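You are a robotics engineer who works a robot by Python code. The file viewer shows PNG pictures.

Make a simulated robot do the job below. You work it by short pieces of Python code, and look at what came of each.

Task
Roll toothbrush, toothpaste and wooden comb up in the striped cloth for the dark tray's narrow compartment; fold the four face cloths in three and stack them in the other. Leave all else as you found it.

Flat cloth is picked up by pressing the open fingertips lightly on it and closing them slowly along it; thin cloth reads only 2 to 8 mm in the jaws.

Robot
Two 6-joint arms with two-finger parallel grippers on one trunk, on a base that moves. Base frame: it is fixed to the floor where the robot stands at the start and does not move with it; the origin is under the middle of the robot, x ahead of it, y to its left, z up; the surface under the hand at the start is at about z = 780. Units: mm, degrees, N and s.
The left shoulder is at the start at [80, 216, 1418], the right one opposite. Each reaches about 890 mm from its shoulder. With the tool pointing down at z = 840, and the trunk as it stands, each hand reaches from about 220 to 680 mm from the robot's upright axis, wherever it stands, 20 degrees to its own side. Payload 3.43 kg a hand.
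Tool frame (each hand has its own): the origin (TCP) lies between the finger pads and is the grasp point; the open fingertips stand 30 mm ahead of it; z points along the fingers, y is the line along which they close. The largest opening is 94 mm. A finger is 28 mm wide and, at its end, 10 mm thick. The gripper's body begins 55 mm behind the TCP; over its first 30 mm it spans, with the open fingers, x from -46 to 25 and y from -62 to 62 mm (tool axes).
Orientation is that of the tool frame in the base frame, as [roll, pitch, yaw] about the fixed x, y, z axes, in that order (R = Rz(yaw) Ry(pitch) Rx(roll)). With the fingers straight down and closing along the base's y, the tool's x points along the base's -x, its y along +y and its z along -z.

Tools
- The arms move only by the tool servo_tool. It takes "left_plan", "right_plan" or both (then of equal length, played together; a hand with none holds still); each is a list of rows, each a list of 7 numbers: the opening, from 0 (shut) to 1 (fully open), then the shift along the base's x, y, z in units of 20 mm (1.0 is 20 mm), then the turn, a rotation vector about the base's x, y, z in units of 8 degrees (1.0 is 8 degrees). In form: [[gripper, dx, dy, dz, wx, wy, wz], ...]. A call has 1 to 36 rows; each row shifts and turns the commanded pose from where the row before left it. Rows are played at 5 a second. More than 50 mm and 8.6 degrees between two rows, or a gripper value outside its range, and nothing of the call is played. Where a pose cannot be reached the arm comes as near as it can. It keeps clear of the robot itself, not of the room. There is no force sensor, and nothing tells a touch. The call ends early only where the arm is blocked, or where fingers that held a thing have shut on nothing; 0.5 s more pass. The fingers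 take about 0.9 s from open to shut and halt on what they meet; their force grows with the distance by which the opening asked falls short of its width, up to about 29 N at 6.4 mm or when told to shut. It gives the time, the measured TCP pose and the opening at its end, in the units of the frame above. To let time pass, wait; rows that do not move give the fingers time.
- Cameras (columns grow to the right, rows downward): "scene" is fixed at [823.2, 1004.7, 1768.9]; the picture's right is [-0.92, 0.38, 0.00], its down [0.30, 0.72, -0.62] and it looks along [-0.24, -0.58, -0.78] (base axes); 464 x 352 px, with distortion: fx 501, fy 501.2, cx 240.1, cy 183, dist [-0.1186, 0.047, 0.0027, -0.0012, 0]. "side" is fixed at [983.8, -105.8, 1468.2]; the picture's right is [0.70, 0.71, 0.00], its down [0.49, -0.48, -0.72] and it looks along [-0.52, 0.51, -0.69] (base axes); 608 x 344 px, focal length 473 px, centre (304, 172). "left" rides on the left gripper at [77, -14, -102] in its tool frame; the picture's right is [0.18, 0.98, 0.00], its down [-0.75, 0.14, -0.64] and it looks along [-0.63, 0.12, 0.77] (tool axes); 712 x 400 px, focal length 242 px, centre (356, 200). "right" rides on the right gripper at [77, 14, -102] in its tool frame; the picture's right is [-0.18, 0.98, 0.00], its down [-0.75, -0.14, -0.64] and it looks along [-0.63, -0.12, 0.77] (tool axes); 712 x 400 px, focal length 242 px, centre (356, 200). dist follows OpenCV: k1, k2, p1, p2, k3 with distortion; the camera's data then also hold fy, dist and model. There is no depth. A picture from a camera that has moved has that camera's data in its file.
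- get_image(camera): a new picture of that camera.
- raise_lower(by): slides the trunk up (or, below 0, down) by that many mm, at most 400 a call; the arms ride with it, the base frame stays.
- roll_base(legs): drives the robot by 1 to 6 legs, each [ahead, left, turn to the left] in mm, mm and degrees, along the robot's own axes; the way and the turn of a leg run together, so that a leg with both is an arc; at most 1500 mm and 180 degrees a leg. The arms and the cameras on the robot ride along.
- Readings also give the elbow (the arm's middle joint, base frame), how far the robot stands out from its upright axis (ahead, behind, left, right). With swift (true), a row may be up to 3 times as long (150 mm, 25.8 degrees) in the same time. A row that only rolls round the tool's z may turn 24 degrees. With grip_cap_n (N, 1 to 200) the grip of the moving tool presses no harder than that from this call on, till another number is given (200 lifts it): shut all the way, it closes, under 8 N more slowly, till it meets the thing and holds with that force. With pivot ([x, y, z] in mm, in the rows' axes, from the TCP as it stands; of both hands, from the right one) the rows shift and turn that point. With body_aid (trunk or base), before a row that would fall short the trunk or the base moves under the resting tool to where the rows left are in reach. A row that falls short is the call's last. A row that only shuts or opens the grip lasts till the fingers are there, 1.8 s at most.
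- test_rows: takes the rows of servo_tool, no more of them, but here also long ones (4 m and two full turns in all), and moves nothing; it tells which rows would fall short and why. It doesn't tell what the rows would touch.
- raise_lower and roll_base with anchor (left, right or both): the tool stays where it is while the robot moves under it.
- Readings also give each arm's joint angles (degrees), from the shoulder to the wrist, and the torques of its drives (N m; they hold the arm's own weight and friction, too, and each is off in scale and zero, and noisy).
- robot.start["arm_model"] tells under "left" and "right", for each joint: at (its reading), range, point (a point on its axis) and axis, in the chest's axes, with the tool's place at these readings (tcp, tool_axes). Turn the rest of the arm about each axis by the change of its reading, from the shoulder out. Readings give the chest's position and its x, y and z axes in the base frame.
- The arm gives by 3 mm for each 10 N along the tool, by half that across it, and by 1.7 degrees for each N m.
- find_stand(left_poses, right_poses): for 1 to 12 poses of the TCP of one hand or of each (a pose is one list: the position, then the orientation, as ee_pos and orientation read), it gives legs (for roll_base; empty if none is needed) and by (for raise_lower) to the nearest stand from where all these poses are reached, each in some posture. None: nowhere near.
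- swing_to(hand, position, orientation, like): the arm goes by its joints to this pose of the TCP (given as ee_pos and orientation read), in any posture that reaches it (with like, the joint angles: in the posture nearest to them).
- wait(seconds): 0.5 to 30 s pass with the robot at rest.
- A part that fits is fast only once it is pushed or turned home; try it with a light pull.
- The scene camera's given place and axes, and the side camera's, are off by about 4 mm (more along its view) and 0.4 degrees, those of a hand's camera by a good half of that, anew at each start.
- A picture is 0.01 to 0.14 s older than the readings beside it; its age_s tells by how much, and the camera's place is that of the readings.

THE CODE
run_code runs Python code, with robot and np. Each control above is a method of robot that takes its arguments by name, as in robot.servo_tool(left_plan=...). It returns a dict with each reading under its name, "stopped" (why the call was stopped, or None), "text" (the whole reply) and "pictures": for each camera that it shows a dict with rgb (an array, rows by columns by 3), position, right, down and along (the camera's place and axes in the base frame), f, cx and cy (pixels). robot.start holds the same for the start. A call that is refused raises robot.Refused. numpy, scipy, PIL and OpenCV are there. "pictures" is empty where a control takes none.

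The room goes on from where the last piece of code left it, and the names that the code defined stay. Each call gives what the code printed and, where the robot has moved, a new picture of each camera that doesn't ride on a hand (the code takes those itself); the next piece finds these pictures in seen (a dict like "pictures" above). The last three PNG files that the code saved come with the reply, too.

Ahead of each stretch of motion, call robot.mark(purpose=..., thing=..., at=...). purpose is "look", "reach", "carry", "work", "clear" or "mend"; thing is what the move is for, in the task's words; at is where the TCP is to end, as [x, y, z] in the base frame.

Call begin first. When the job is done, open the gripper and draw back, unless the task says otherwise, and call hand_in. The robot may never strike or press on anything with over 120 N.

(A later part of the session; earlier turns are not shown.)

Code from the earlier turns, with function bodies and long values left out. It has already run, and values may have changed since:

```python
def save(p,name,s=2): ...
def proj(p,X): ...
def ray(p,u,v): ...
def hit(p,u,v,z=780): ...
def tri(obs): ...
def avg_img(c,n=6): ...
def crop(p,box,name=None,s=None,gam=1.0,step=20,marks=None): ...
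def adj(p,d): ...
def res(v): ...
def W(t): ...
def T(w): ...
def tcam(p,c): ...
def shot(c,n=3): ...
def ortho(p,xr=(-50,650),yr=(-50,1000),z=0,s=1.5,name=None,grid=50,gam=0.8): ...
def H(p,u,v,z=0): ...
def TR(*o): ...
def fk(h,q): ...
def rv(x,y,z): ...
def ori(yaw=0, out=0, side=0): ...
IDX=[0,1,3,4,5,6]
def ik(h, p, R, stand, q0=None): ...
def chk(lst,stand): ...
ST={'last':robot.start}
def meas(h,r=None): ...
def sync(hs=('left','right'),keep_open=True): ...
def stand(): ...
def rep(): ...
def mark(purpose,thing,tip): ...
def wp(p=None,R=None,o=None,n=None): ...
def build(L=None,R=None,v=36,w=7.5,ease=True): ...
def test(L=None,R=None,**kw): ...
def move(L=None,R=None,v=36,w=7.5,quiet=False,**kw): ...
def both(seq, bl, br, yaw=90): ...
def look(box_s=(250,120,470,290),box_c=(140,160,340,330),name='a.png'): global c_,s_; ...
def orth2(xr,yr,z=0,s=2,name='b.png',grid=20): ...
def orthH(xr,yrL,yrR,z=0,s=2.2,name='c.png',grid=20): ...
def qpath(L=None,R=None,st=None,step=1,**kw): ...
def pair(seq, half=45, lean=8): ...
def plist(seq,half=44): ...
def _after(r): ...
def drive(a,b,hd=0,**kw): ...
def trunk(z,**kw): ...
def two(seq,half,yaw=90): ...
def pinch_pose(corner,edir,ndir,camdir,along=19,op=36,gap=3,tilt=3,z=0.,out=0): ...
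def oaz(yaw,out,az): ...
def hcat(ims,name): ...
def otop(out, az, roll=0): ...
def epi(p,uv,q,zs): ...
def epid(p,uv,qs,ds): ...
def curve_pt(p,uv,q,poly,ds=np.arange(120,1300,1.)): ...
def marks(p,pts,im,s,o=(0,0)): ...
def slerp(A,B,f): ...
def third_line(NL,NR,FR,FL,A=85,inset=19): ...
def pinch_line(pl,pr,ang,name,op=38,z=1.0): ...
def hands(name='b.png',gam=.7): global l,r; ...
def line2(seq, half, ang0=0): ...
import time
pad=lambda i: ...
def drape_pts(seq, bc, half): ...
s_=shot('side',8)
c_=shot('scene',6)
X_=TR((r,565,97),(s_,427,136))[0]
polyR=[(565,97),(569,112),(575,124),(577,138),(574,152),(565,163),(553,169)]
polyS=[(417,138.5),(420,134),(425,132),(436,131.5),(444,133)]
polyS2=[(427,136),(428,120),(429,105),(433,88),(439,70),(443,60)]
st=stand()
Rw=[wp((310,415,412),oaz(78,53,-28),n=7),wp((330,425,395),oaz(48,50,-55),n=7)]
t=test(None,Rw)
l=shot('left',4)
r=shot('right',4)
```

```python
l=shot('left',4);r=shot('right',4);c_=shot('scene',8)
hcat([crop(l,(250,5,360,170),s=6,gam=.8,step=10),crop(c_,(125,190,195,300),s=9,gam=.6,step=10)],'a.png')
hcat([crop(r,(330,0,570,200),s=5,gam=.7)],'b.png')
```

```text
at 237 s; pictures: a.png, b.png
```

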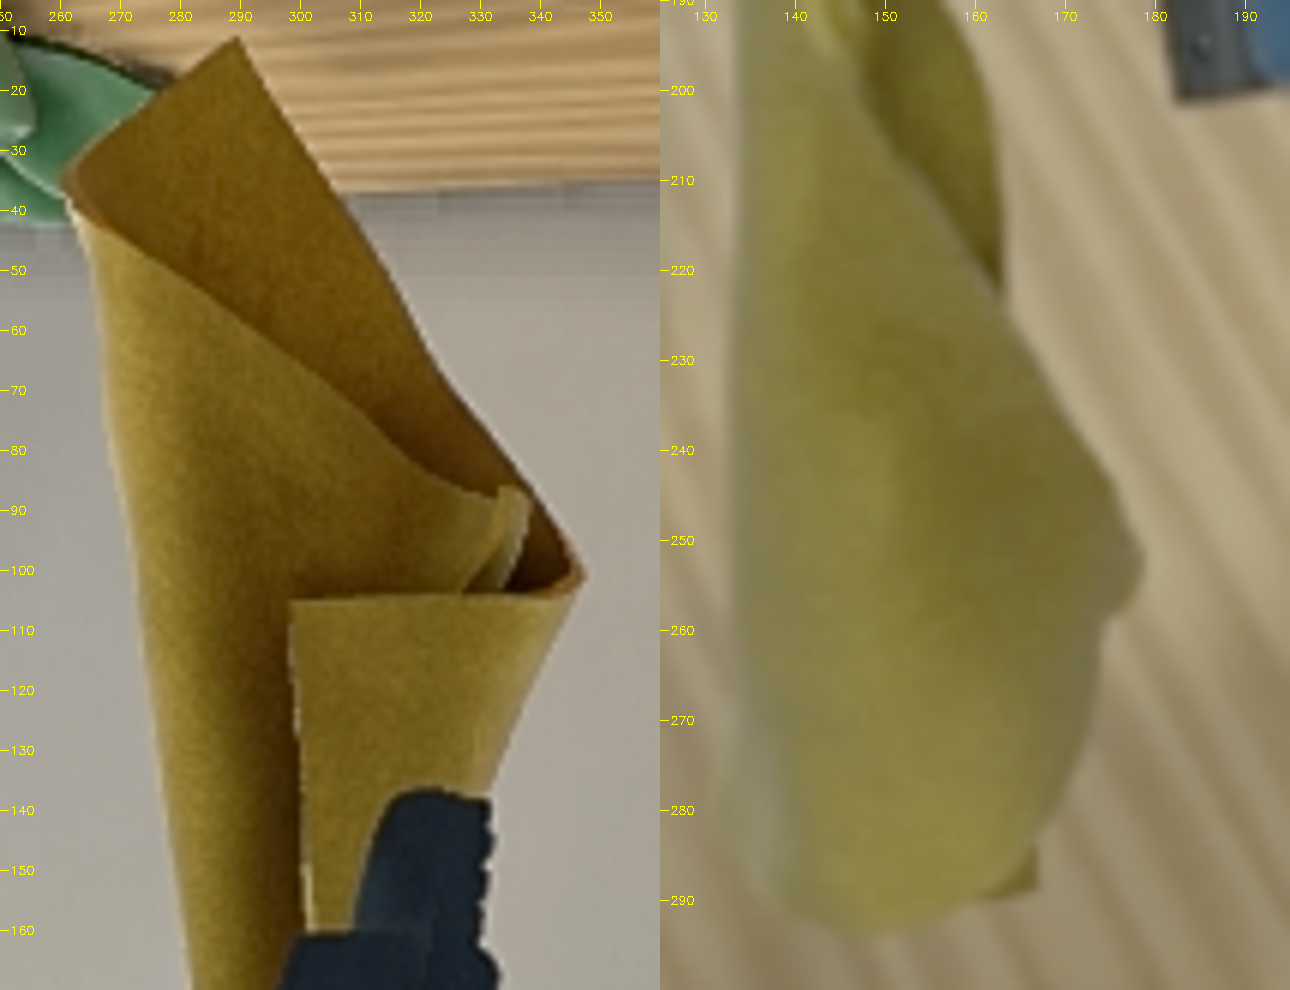

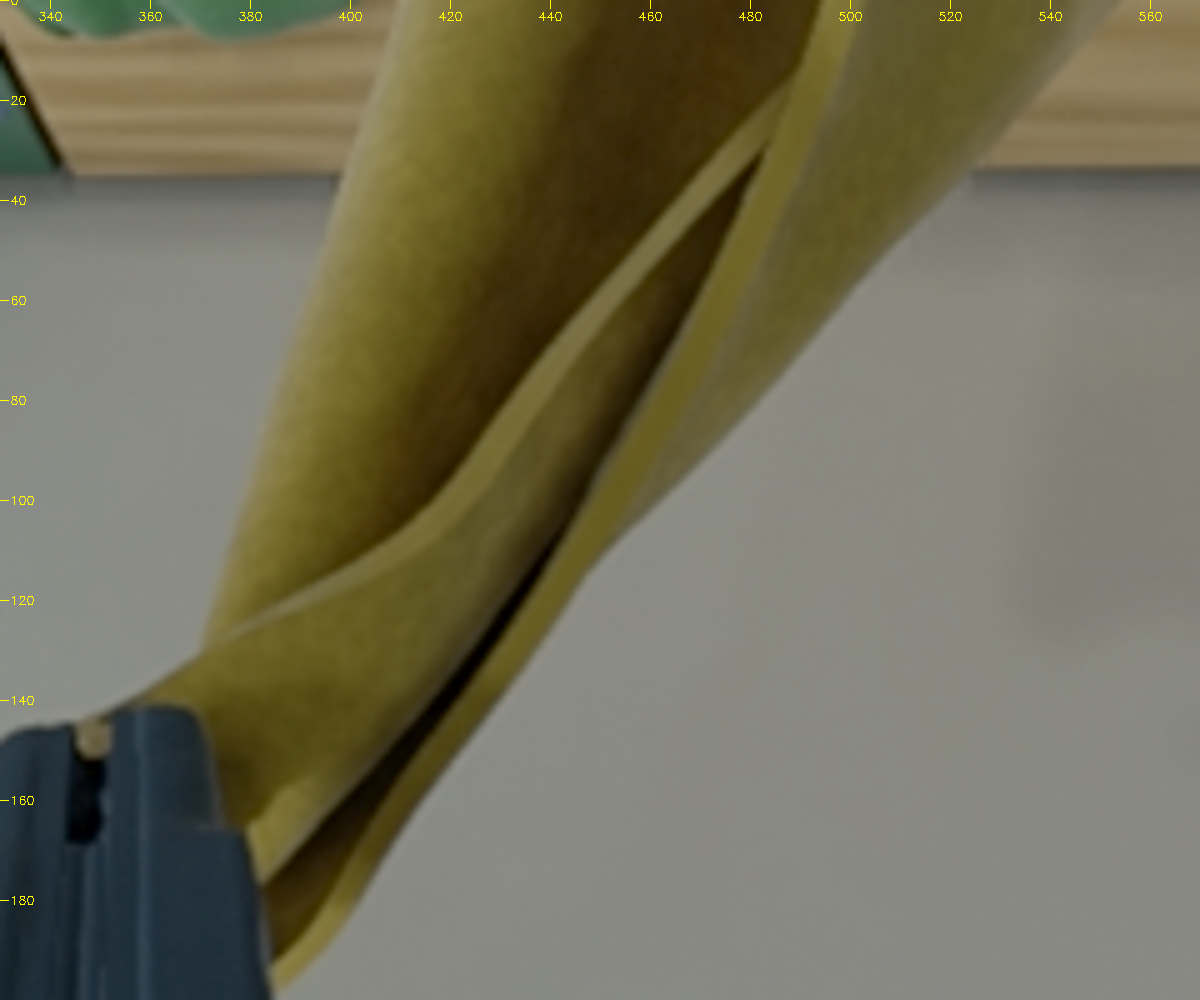

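```python
print('X',TR((l,299,105),(c_,179,253)))
polyR=[(530,-90),(510,-40),(497,0),(485,40),(470,72),(445,112),(420,148),(397,180)]
for uv in [(299,105),(299.5,120),(300.5,140),(301.5,158)]: print('edge',uv,curve_pt(l,uv,r,polyR),curve_pt(l,uv,c_,[(179,253),(175,244),(164,225),(155,210),(148,200)]))
polyC=[(179,253),(177,257),(174,260),(173,271),(166,285),(160,290),(150,294),(140,291),(133,283)]
for uv in [(310,104.5),(322,104),(335,104),(343,103.5),(347,100),(340,88),(325,68)]: print('hem',uv,curve_pt(l,uv,c_,polyC))
print('bottom',TR((l,289,11.5),(c_,167,289)),TR((l,289,11.5),(s_,456,225)))
print('Y',curve_pt(l,(335,87),c_,polyC))
```

```text
X (array([320.7, 446.4, 193.2]), array([2.8, 2.8]))
edge (299, 105) (array([329.1, 441. , 191.6]), np.float64(14.1)) (array([322.3, 448.3, 191.9]), np.float64(3.1))
edge (299.5, 120) (array([323. , 451.6, 213. ]), np.float64(3.7)) (array([322.3, 452.3, 213. ]), np.float64(0.1))
edge (300.5, 140) (array([325. , 455.8, 242. ]), np.float64(0.3)) (array([326.3, 454.4, 242.2]), np.float64(0.2))
edge (301.5, 158) (array([328.3, 458.5, 269.6]), np.float64(0.1)) (array([331.1, 455.7, 270.3]), np.float64(0.1))
hem (310, 104.5) (array([336.4, 456.6, 188.2]), np.float64(0.0))
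hem (322, 104) (array([347.8, 470.2, 184.3]), np.float64(0.2))
hem (335, 104) (array([363.5, 482.4, 180.6]), np.float64(0.3))
hem (343, 103.5) (array([412.6, 459.5, 174.4]), np.float64(0.1))
hem (347, 100) (array([400. , 476.6, 169.2]), np.float64(0.0))
hem (340, 88) (array([410.1, 450.1, 150.3]), np.float64(0.0))
hem (325, 68) (array([358.5, 457.7, 132. ]), np.float64(0.2))
bottom (array([340.9, 413.2,  58.5]), array([17.9, 17.9])) (array([357.8, 371.7,  54.4]), array([2.9, 2.9]))
Y (array([412.9, 436.4, 149. ]), np.float64(0.1))
at 237 s; pictures: none, as the robot has not moved
```

```python
Rw=[wp((320,400,402),oaz(-35,51,-30),n=10)]
Lw=[wp((235,510,228),oaz(0,75,-30),32)]
t=test(Lw,Rw); qpath(Lw,Rw); assert 'every row' in t
mark('reach','yellow face cloth',(330,445,210))
move(Lw,Rw); time.sleep(3.5)
look((390,0,560,240),(100,140,270,352)); hands(gam=.65)
```

```text
rows 10
every row is in reach
left maxerr 0.0 at 0 qmin [-39 -18 109 -17 -46 -33] qmax [-13  -4 126  32 -32  17]
right maxerr 0.0 at 9 qmin [ -21   26  106  -51 -112    1] qmax [ -14   35  123  -34 -105   57]
left tip [235.4 509.1 228.7] d [ 0.4 -0.9  0.7] drot [ 0.  -0.1 -0. ] open 30.4 q [-39  -4 109 -16 -32  16]
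right tip [320.1 399.7 401.9] d [ 0.1 -0.3 -0.1] drot [ 0.  -0.4 -0. ] open 2.7 q [ -14   26  123  -34 -104   57]
t 239.1 stopped None stand [-2.9550e+02  6.1270e+02  2.0000e-01  1.3851e+03]
at 242 s; pictures: scene, side, a.png, b.png
```

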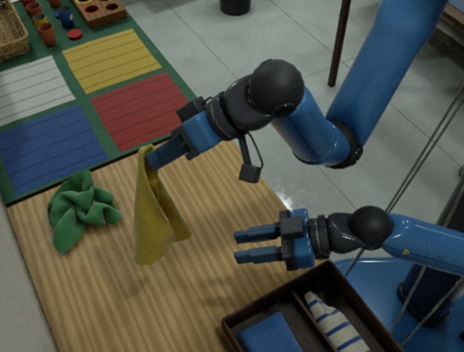

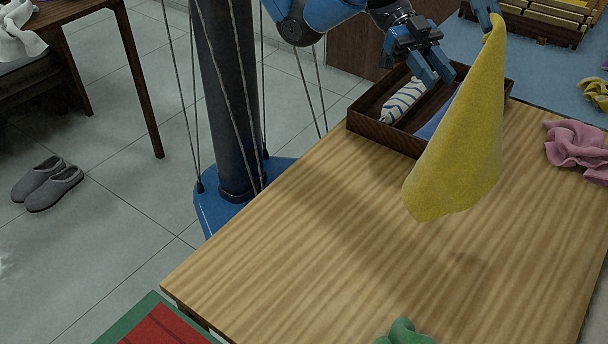

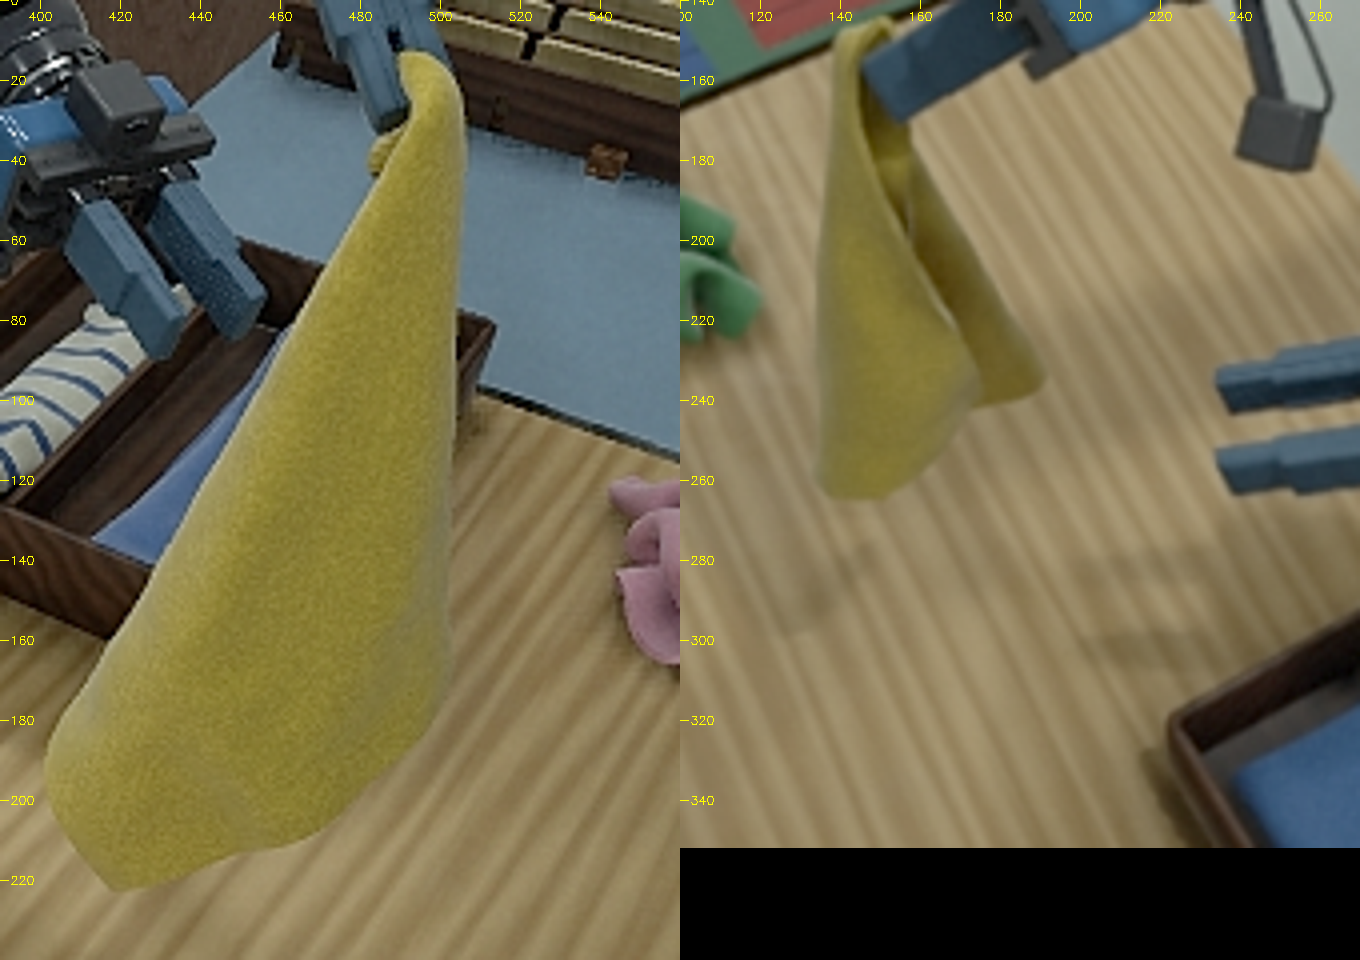

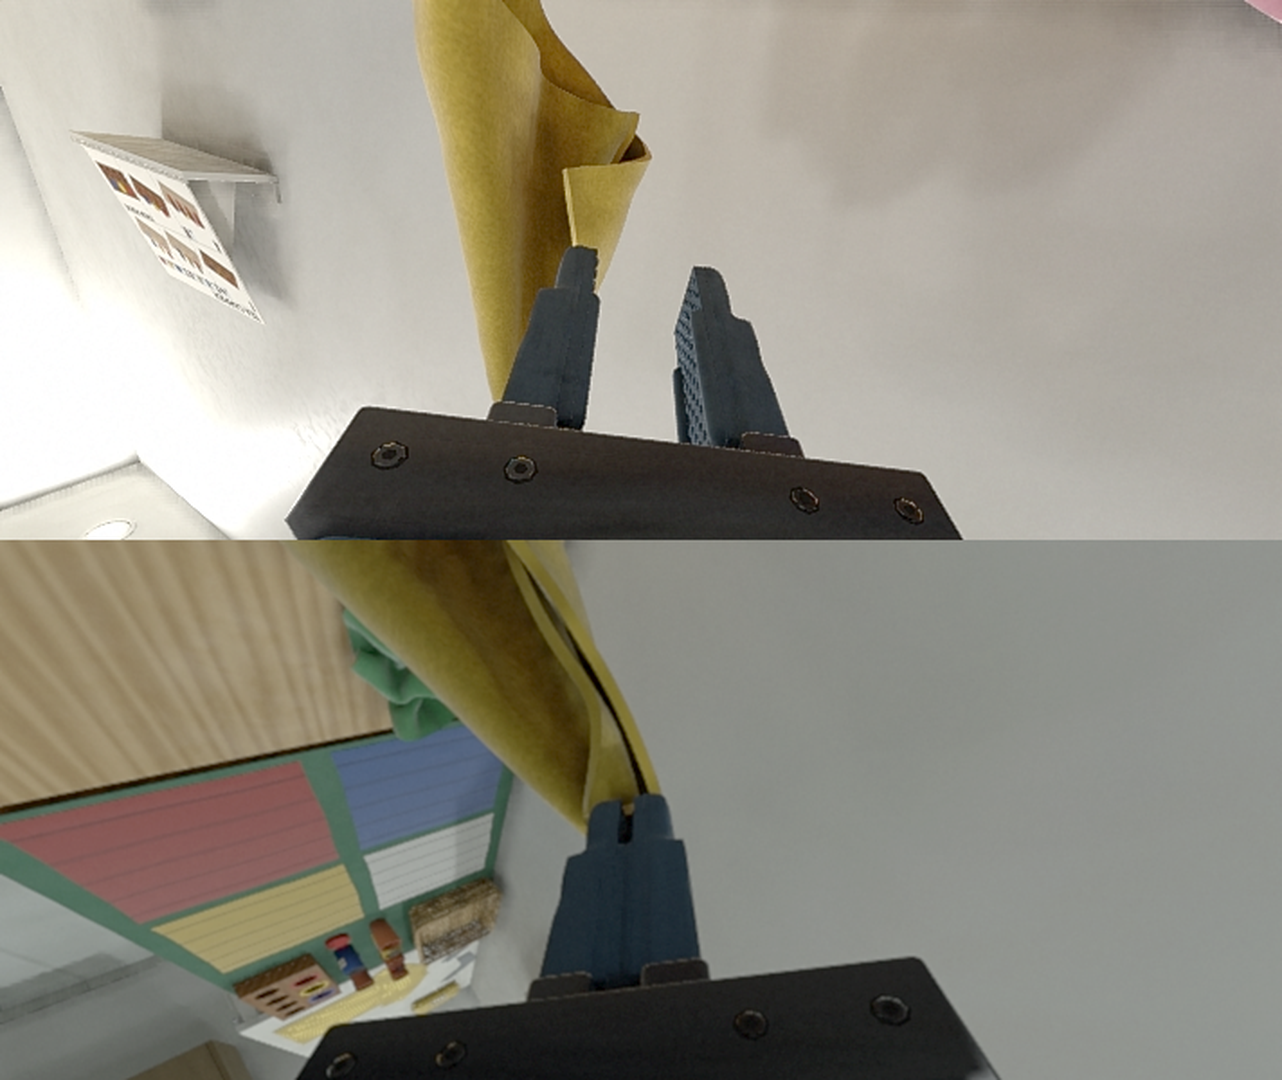

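```python
l=shot('left',4);r=shot('right',4);c_=shot('scene',8)
hcat([crop(l,(280,20,380,150),s=8,gam=.8,step=10),crop(c_,(125,170,200,275),s=10,gam=.6,step=10)],'a.png')
```

```text
at 242 s; pictures: a.png
```

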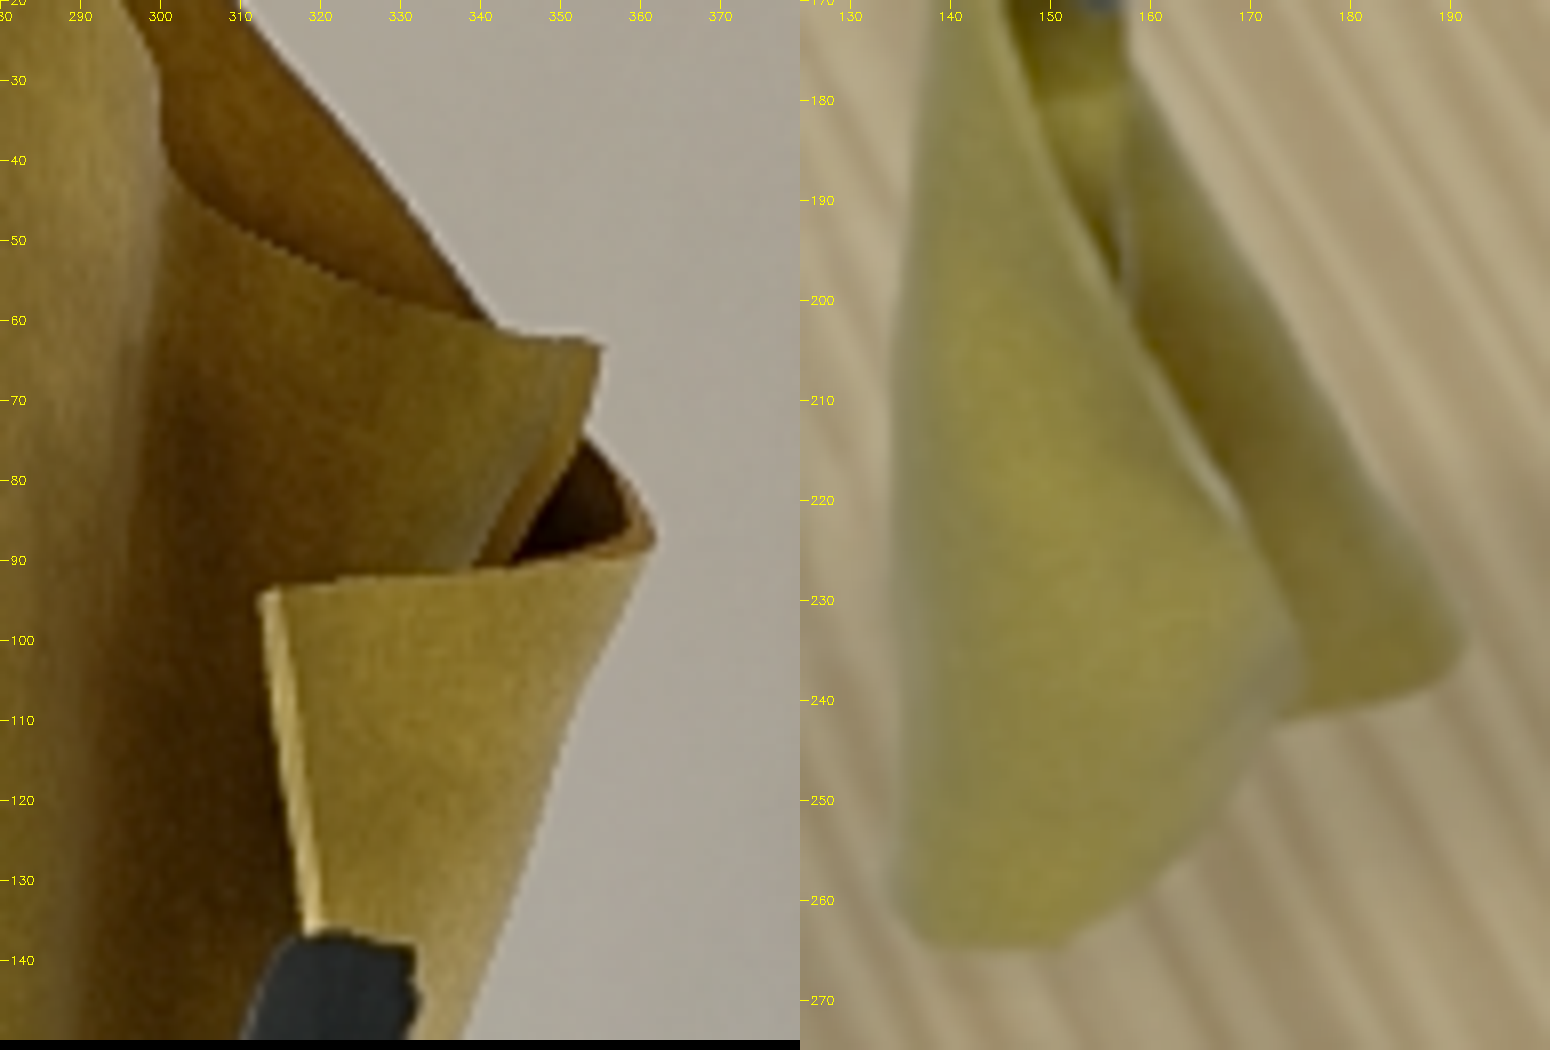

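```python
print('X',TR((l,313.5,94),(c_,175.5,238)))
polyE=[(175.5,238),(174,232),(168,220),(159,204),(150,188),(145,172)]
for uv in [(313.5,94),(315,105),(317,120),(319,135)]: print('edge',uv,curve_pt(l,uv,c_,polyE))
polyC=[(175.5,238),(172,243),(165,254),(157,261),(150,265),(138,264),(133,258)]
for uv in [(322,92.5),(334,91.5),(346,90.5),(357,89),(361,87)]: print('hem',uv,curve_pt(l,uv,c_,polyC))
print('Y',curve_pt(l,(355,63),c_,polyC), 'tube',curve_pt(c_,(191,235),s_,[(402,185),(402,195),(410,210)]))
```

```text
X (array([311.1, 415.8, 200.9]), array([0.3, 0.3]))
edge (313.5, 94) (array([311. , 415.6, 201. ]), np.float64(0.1))
edge (315, 105) (array([311.9, 418. , 210.8]), np.float64(0.1))
edge (317, 120) (array([313.5, 421.2, 224.6]), np.float64(0.1))
edge (319, 135) (array([315.3, 424.5, 239.3]), np.float64(0.1))
hem (322, 92.5) (array([319. , 419.8, 198.4]), np.float64(0.1))
hem (334, 91.5) (array([330.5, 426.4, 195.6]), np.float64(0.1))
hem (346, 90.5) (array([343.6, 432.7, 192.6]), np.float64(0.1))
hem (357, 89) (array([361.4, 436.1, 189.1]), np.float64(0.1))
hem (361, 87) (array([381.1, 430.8, 186.2]), np.float64(0.1))
Y (array([372.4, 422.7, 163.5]), np.float64(0.4)) tube (array([257.1, 356.8,  90. ]), np.float64(0.1))
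at 242 s; pictures: none, as the robot has not moved
```

```python
az=-18; Rl=oaz(0,76,az); E=np.array([312.7,419.6,218.]); lf=rv(0,0,az)@np.array([0,1.,0])
gl=E+19*Rl[:,2]+10*lf
Lw=[wp(gl-55*Rl[:,2],Rl,44),wp(gl,n=4)]
t=test(Lw,None); qpath(Lw,None); assert 'every row' in t
mark('reach','yellow face cloth',gl)
move(Lw,None); time.sleep(1.5)
l=shot('left',2);c_=shot('scene',6)
hcat([crop(l,(250,40,450,260),s=4,gam=.8,step=20),crop(c_,(125,170,240,275),s=8,gam=.6,step=10)],'a.png')
```

```text
rows 7
every row is in reach
left maxerr 0.0 at 0 qmin [-49   2  77 -53 -39  31] qmax [-44  19 103 -31 -34  55]
left tip [334.1 422.9 213.9] d [ 0.8 -0.5  0.5] drot [-0.   0.  -0.2] open 44.5 q [-45  19  77 -53 -33  55]
right tip [320.7 399.8 401.2] d [ 0.7 -0.2 -0.8] drot [ 0.  -0.3  0. ] open 2.7 q [ -14   26  123  -34 -104   57]
t 243.3 stopped None stand [-2.950e+02  6.126e+02  2.000e-01  1.385e+03]
at 244 s; pictures: scene, side, a.png
```

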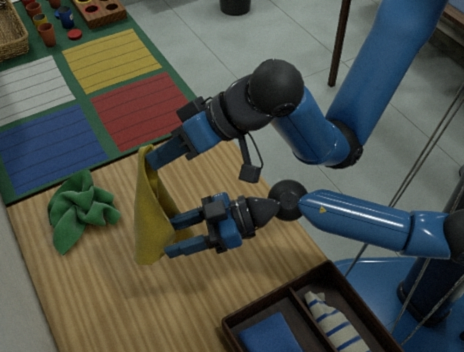

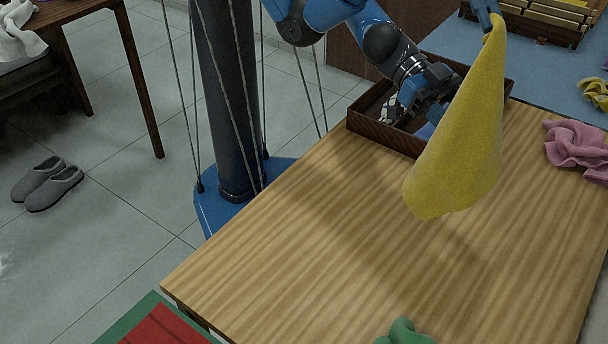

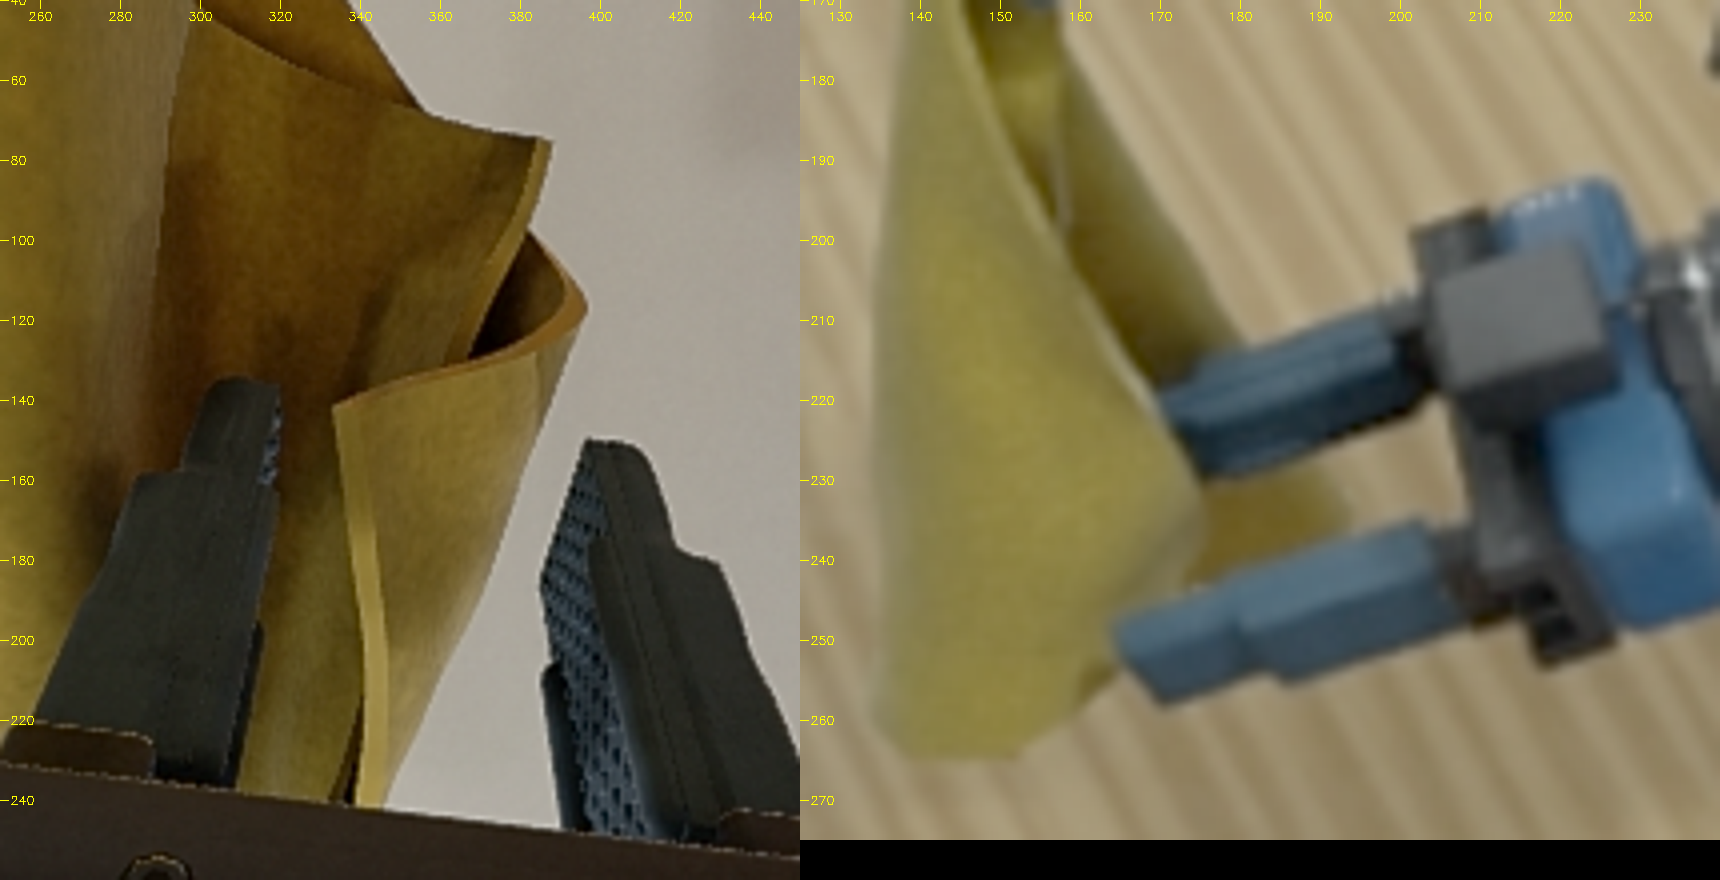

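```python
move([wp(o=0,n=1)],None)
Lw=[wp((330,452,252),oaz(-28,69,-13)),wp((332,468,303),oaz(-62,59,-6)),wp((335,468,335),ori(-90,52))]
Rw=[wp((325,345,388),oaz(10,52,-22)),wp((330,280,357),oaz(55,52,-10)),wp((335,246,335),ori(90,52))]
t=test(Lw,Rw); qpath(Lw,Rw); assert 'every row' in t
assert meas('left')[2]>1.5
mark('work','yellow face cloth',(335,357,335))
move(Lw,Rw); time.sleep(3)
look((330,0,560,260),(80,100,270,330)); hands(gam=.65)
```

```text
left tip [333.2 423.4 213.3] d [-0.1 -0.  -0.1] drot [ 0.   0.1 -0.3] open 3.1 q [-45  19  77 -53 -33  55]
right tip [320.3 399.9 401.4] d [ 0.3 -0.1 -0.6] drot [ 0.  -0.3  0. ] open 2.7 q [ -14   26  123  -34 -104   57]
t 244.9 stopped None stand [-2.955e+02  6.126e+02  2.000e-01  1.385e+03]
rows 21
every row is in reach
left maxerr 0.0 at 8 qmin [-45  18  79 -50 -84 -55] qmax [-44  34  94 -33 -36  48]
right maxerr 0.0 at 20 qmin [ -12   18  118  -32 -104 -105] qmax [ 23  26 127  18 -87  49]
left tip [335.3 467.4 335.5] d [ 0.3 -0.6  0.5] drot [0.1 0.1 0.1] open 3.1 q [-45  34  91 -34 -84 -55]
right tip [334.8 245.6 334.9] d [-0.2 -0.4 -0.1] drot [ 0.3 -0.1  0.2] open 2.7 q [  23   19  118   18  -87 -105]
t 249.9 stopped None stand [-2.9550e+02  6.1270e+02  2.0000e-01  1.3851e+03]
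at 252 s; pictures: scene, side, a.png, b.png
```

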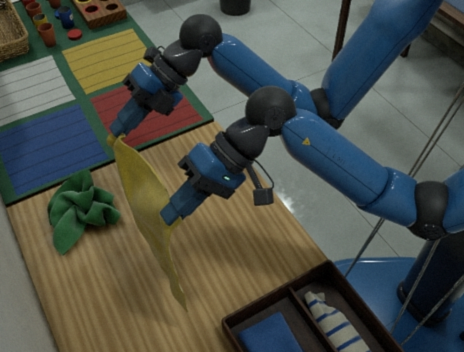

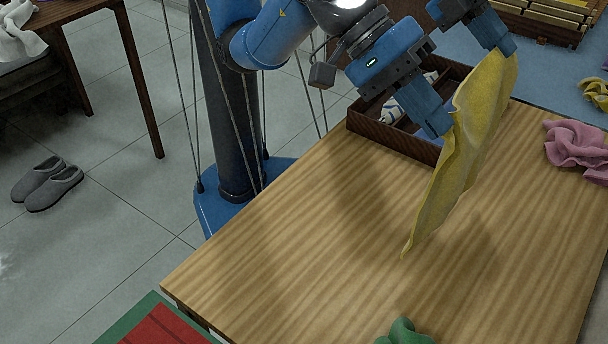

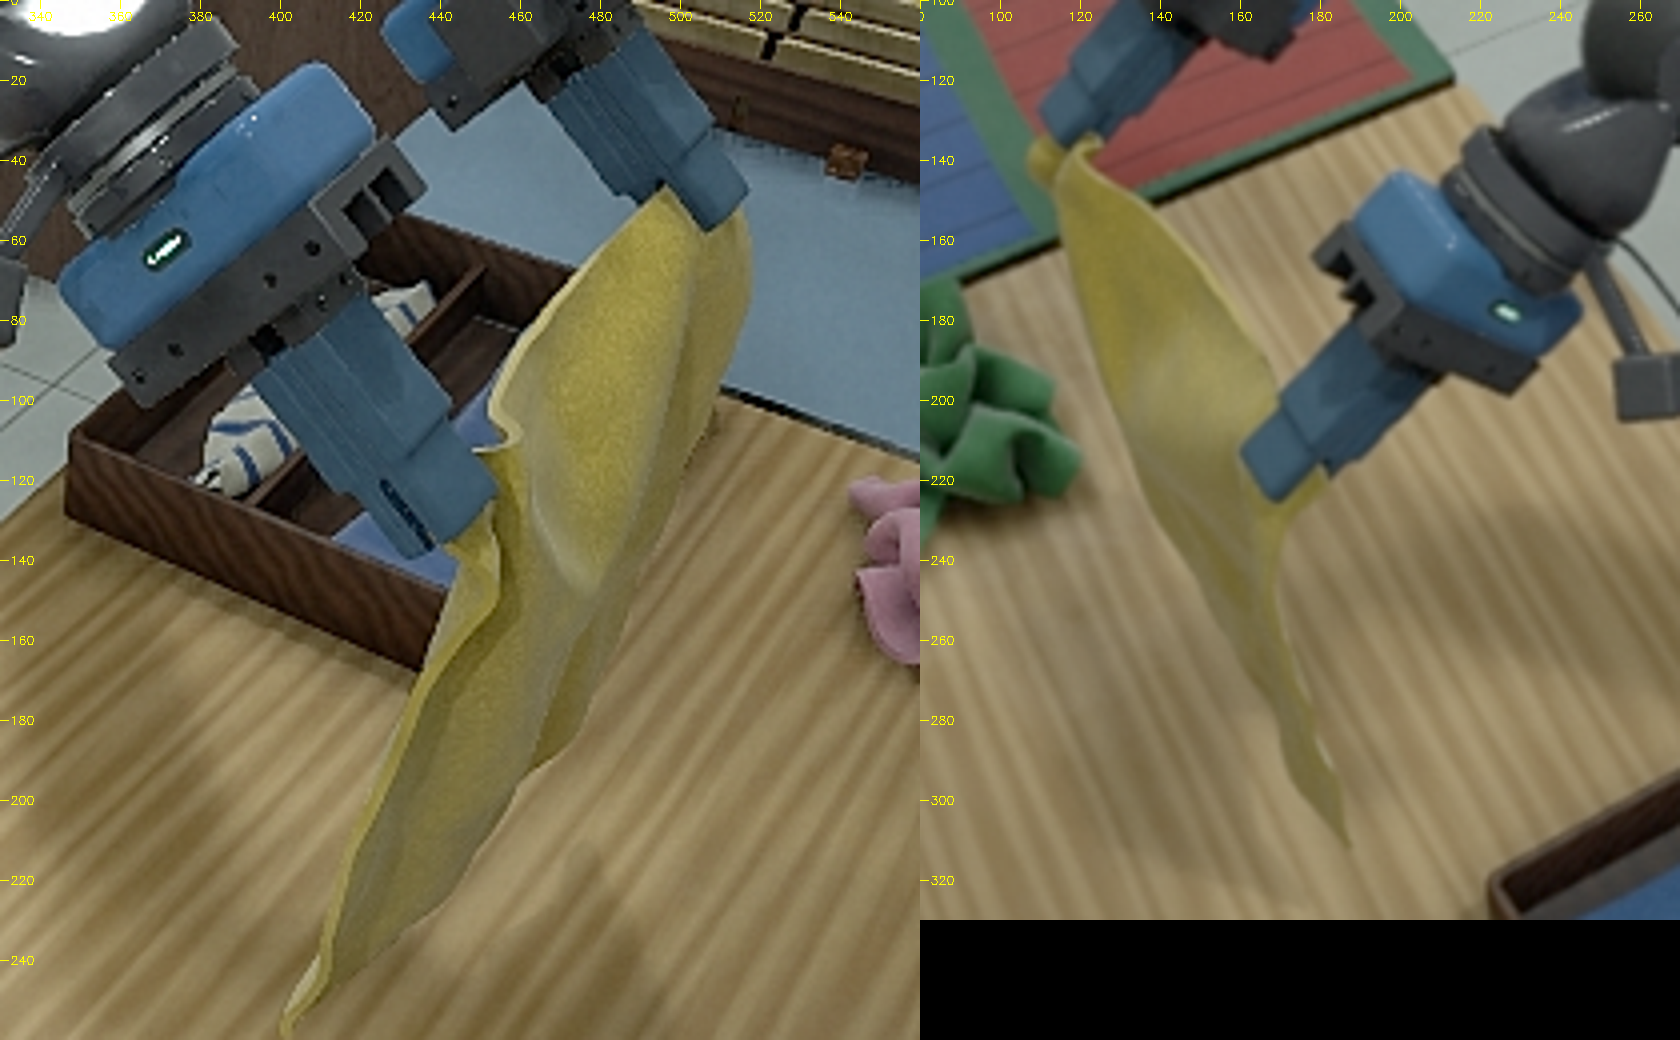

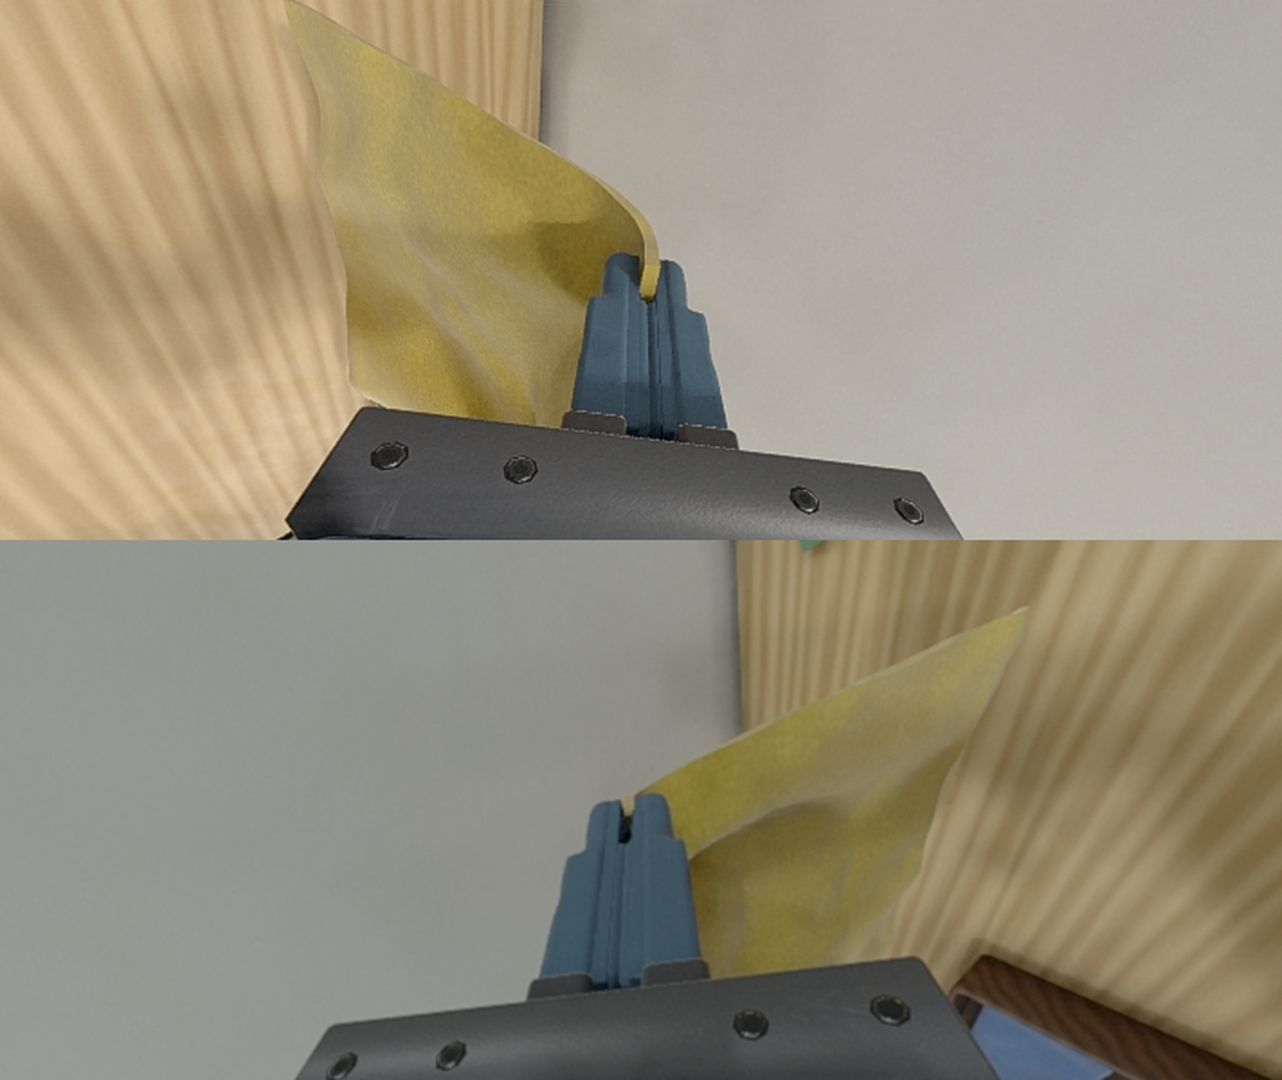

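```python
print('RB',TR((s_,401,259),(r,571,38)),'LB',TR((c_,187,311),(l,160,0),(s_,473,186)))
polyB=[(401,259),(412,247),(440,226),(458,203),(462,194),(473,186)]
for uv in [(548,90),(528,135),(512,180),(500,220)]: print(curve_pt(r,uv,s_,polyB))
```

```text
RB (array([322.6, 236.4,  76.9]), array([0.9, 0.9])) LB (array([345.7, 496. ,  51.9]), array([ 8.7, 11.5,  6.4]))
(array([329.5, 286. ,  76. ]), np.float64(0.1))
(array([340.5, 348.3,  63.9]), np.float64(0.2))
(array([342.9, 420.3,  68.8]), np.float64(0.1))
(array([347.4, 515.7,  60.7]), np.float64(13.8))
at 252 s; pictures: none, as the robot has not moved
```

```python
def laydown(bl,br,a0=0,zt=262):
    seq=[(385+a0,zt+40,49,0,3),(408+a0,zt+8,46,0,3),(380+a0,zt-19,44,0,2),(328+a0,zt-62,41,0,2),(250+a0,132,36,0,3),(178+a0,68,30,0,3),(137+a0,30,26,0,3),(118+a0,15,25,0,2)]
    return both(seq,bl,br)
L,R=laydown(474,236)
t=test(L,R); qpath(L,R); assert 'every row' in t
mark('work','yellow face cloth',(118,355,15))
move(L,R); time.sleep(1)
look((270,130,520,300),(100,170,300,352)); hands(gam=.65)
```

```text
rows 21
every row is in reach
left maxerr 0.0 at 4 qmin [-57  11  69 -32 -82 -55] qmax [-38  41  87 -21 -73 -32]
right maxerr 0.0 at 13 qmin [  20  -11   96   14  -85 -126] qmax [  35   26  113   17  -74 -106]
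left tip [118.6 473.4  15.6] d [ 0.6 -0.6  0.6] drot [0.3 0.3 0.1] open 3.1 q [-57  12  80 -21 -78 -32]
right tip [117.5 236.2  14.9] d [-0.5  0.2 -0.1] drot [ 0.2 -0.1  0.1] open 2.7 q [  35  -12  106   15  -74 -127]
t 256.4 stopped None stand [-2.9580e+02  6.1270e+02  2.0000e-01  1.3851e+03]
at 256 s; pictures: scene, side, a.png, b.png
```

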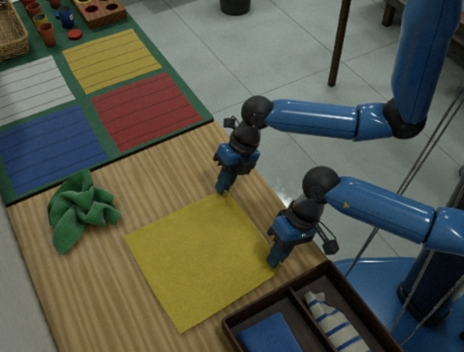

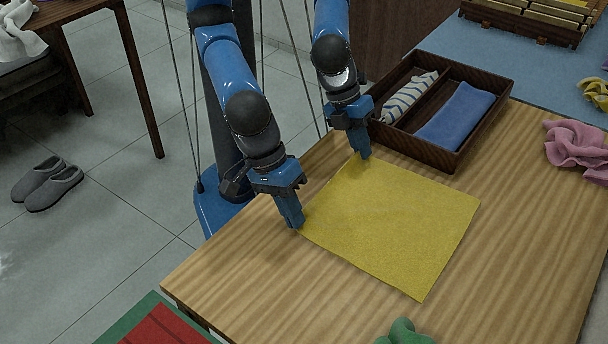

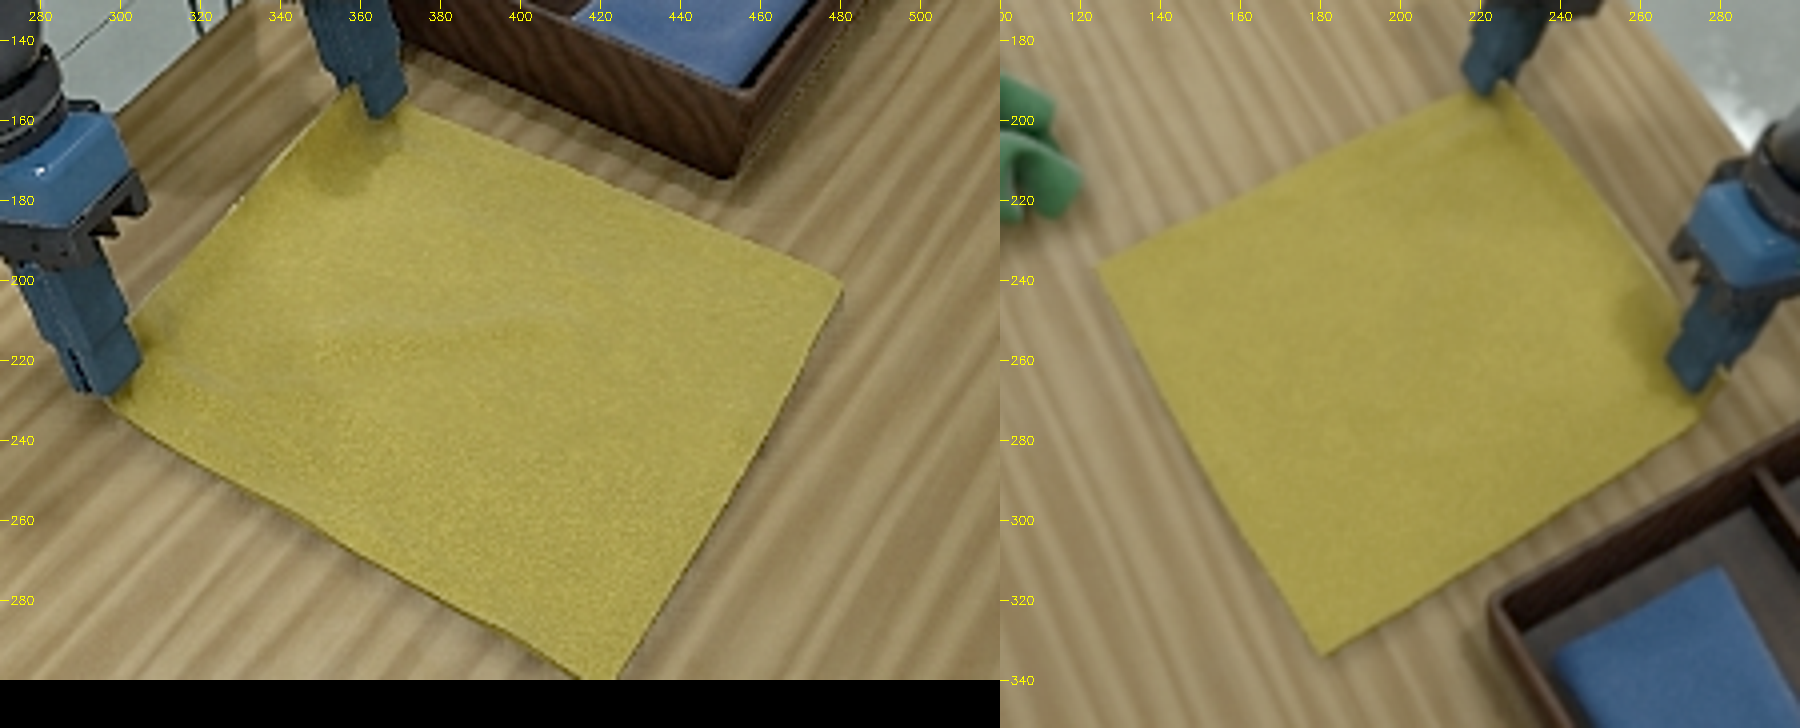

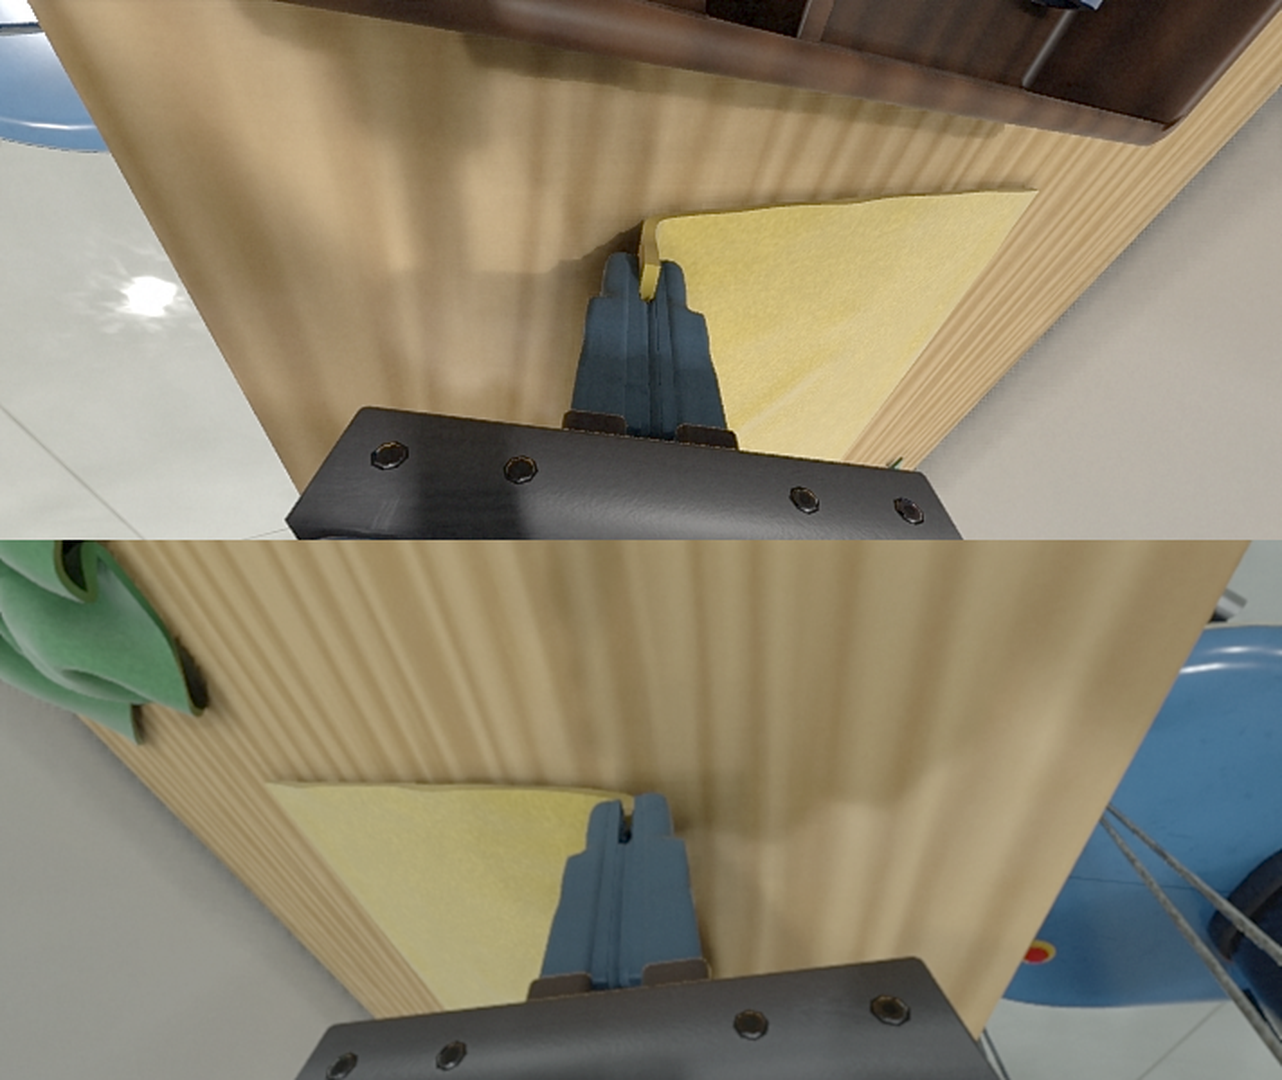

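```python
orth2((80,410),(190,530),z=4,s=2.7,name='a.png')
print('FL',H(l,1036/1.8,191/1.8,4),H(s_,481,202,4),H(c_,181,334,4))
print('FR',H(r,266/1.8,(783-540)/1.8,4),H(s_,422,303,4),H(c_,124,237,4))
print('left side',H(l,780/1.8,207/1.8,4),H(l,700/1.8,214/1.8,4),'right side',H(r,480/1.8,(790-540)/1.8,4),H(r,550/1.8,(793-540)/1.8,4))
```

```text
FL [363.  508.2   4. ] [367.4 505.9   4. ] [365.9 507.5   4. ]
FR [382.8 232.8   4. ] [374.7 231.5   4. ] [374.3 229.2   4. ]
left side [179.9 497.1   4. ] [143.2 494.1   4. ] right side [200.3 229.9   4. ] [162.4 229.6   4. ]
at 256 s; pictures: a.png
```

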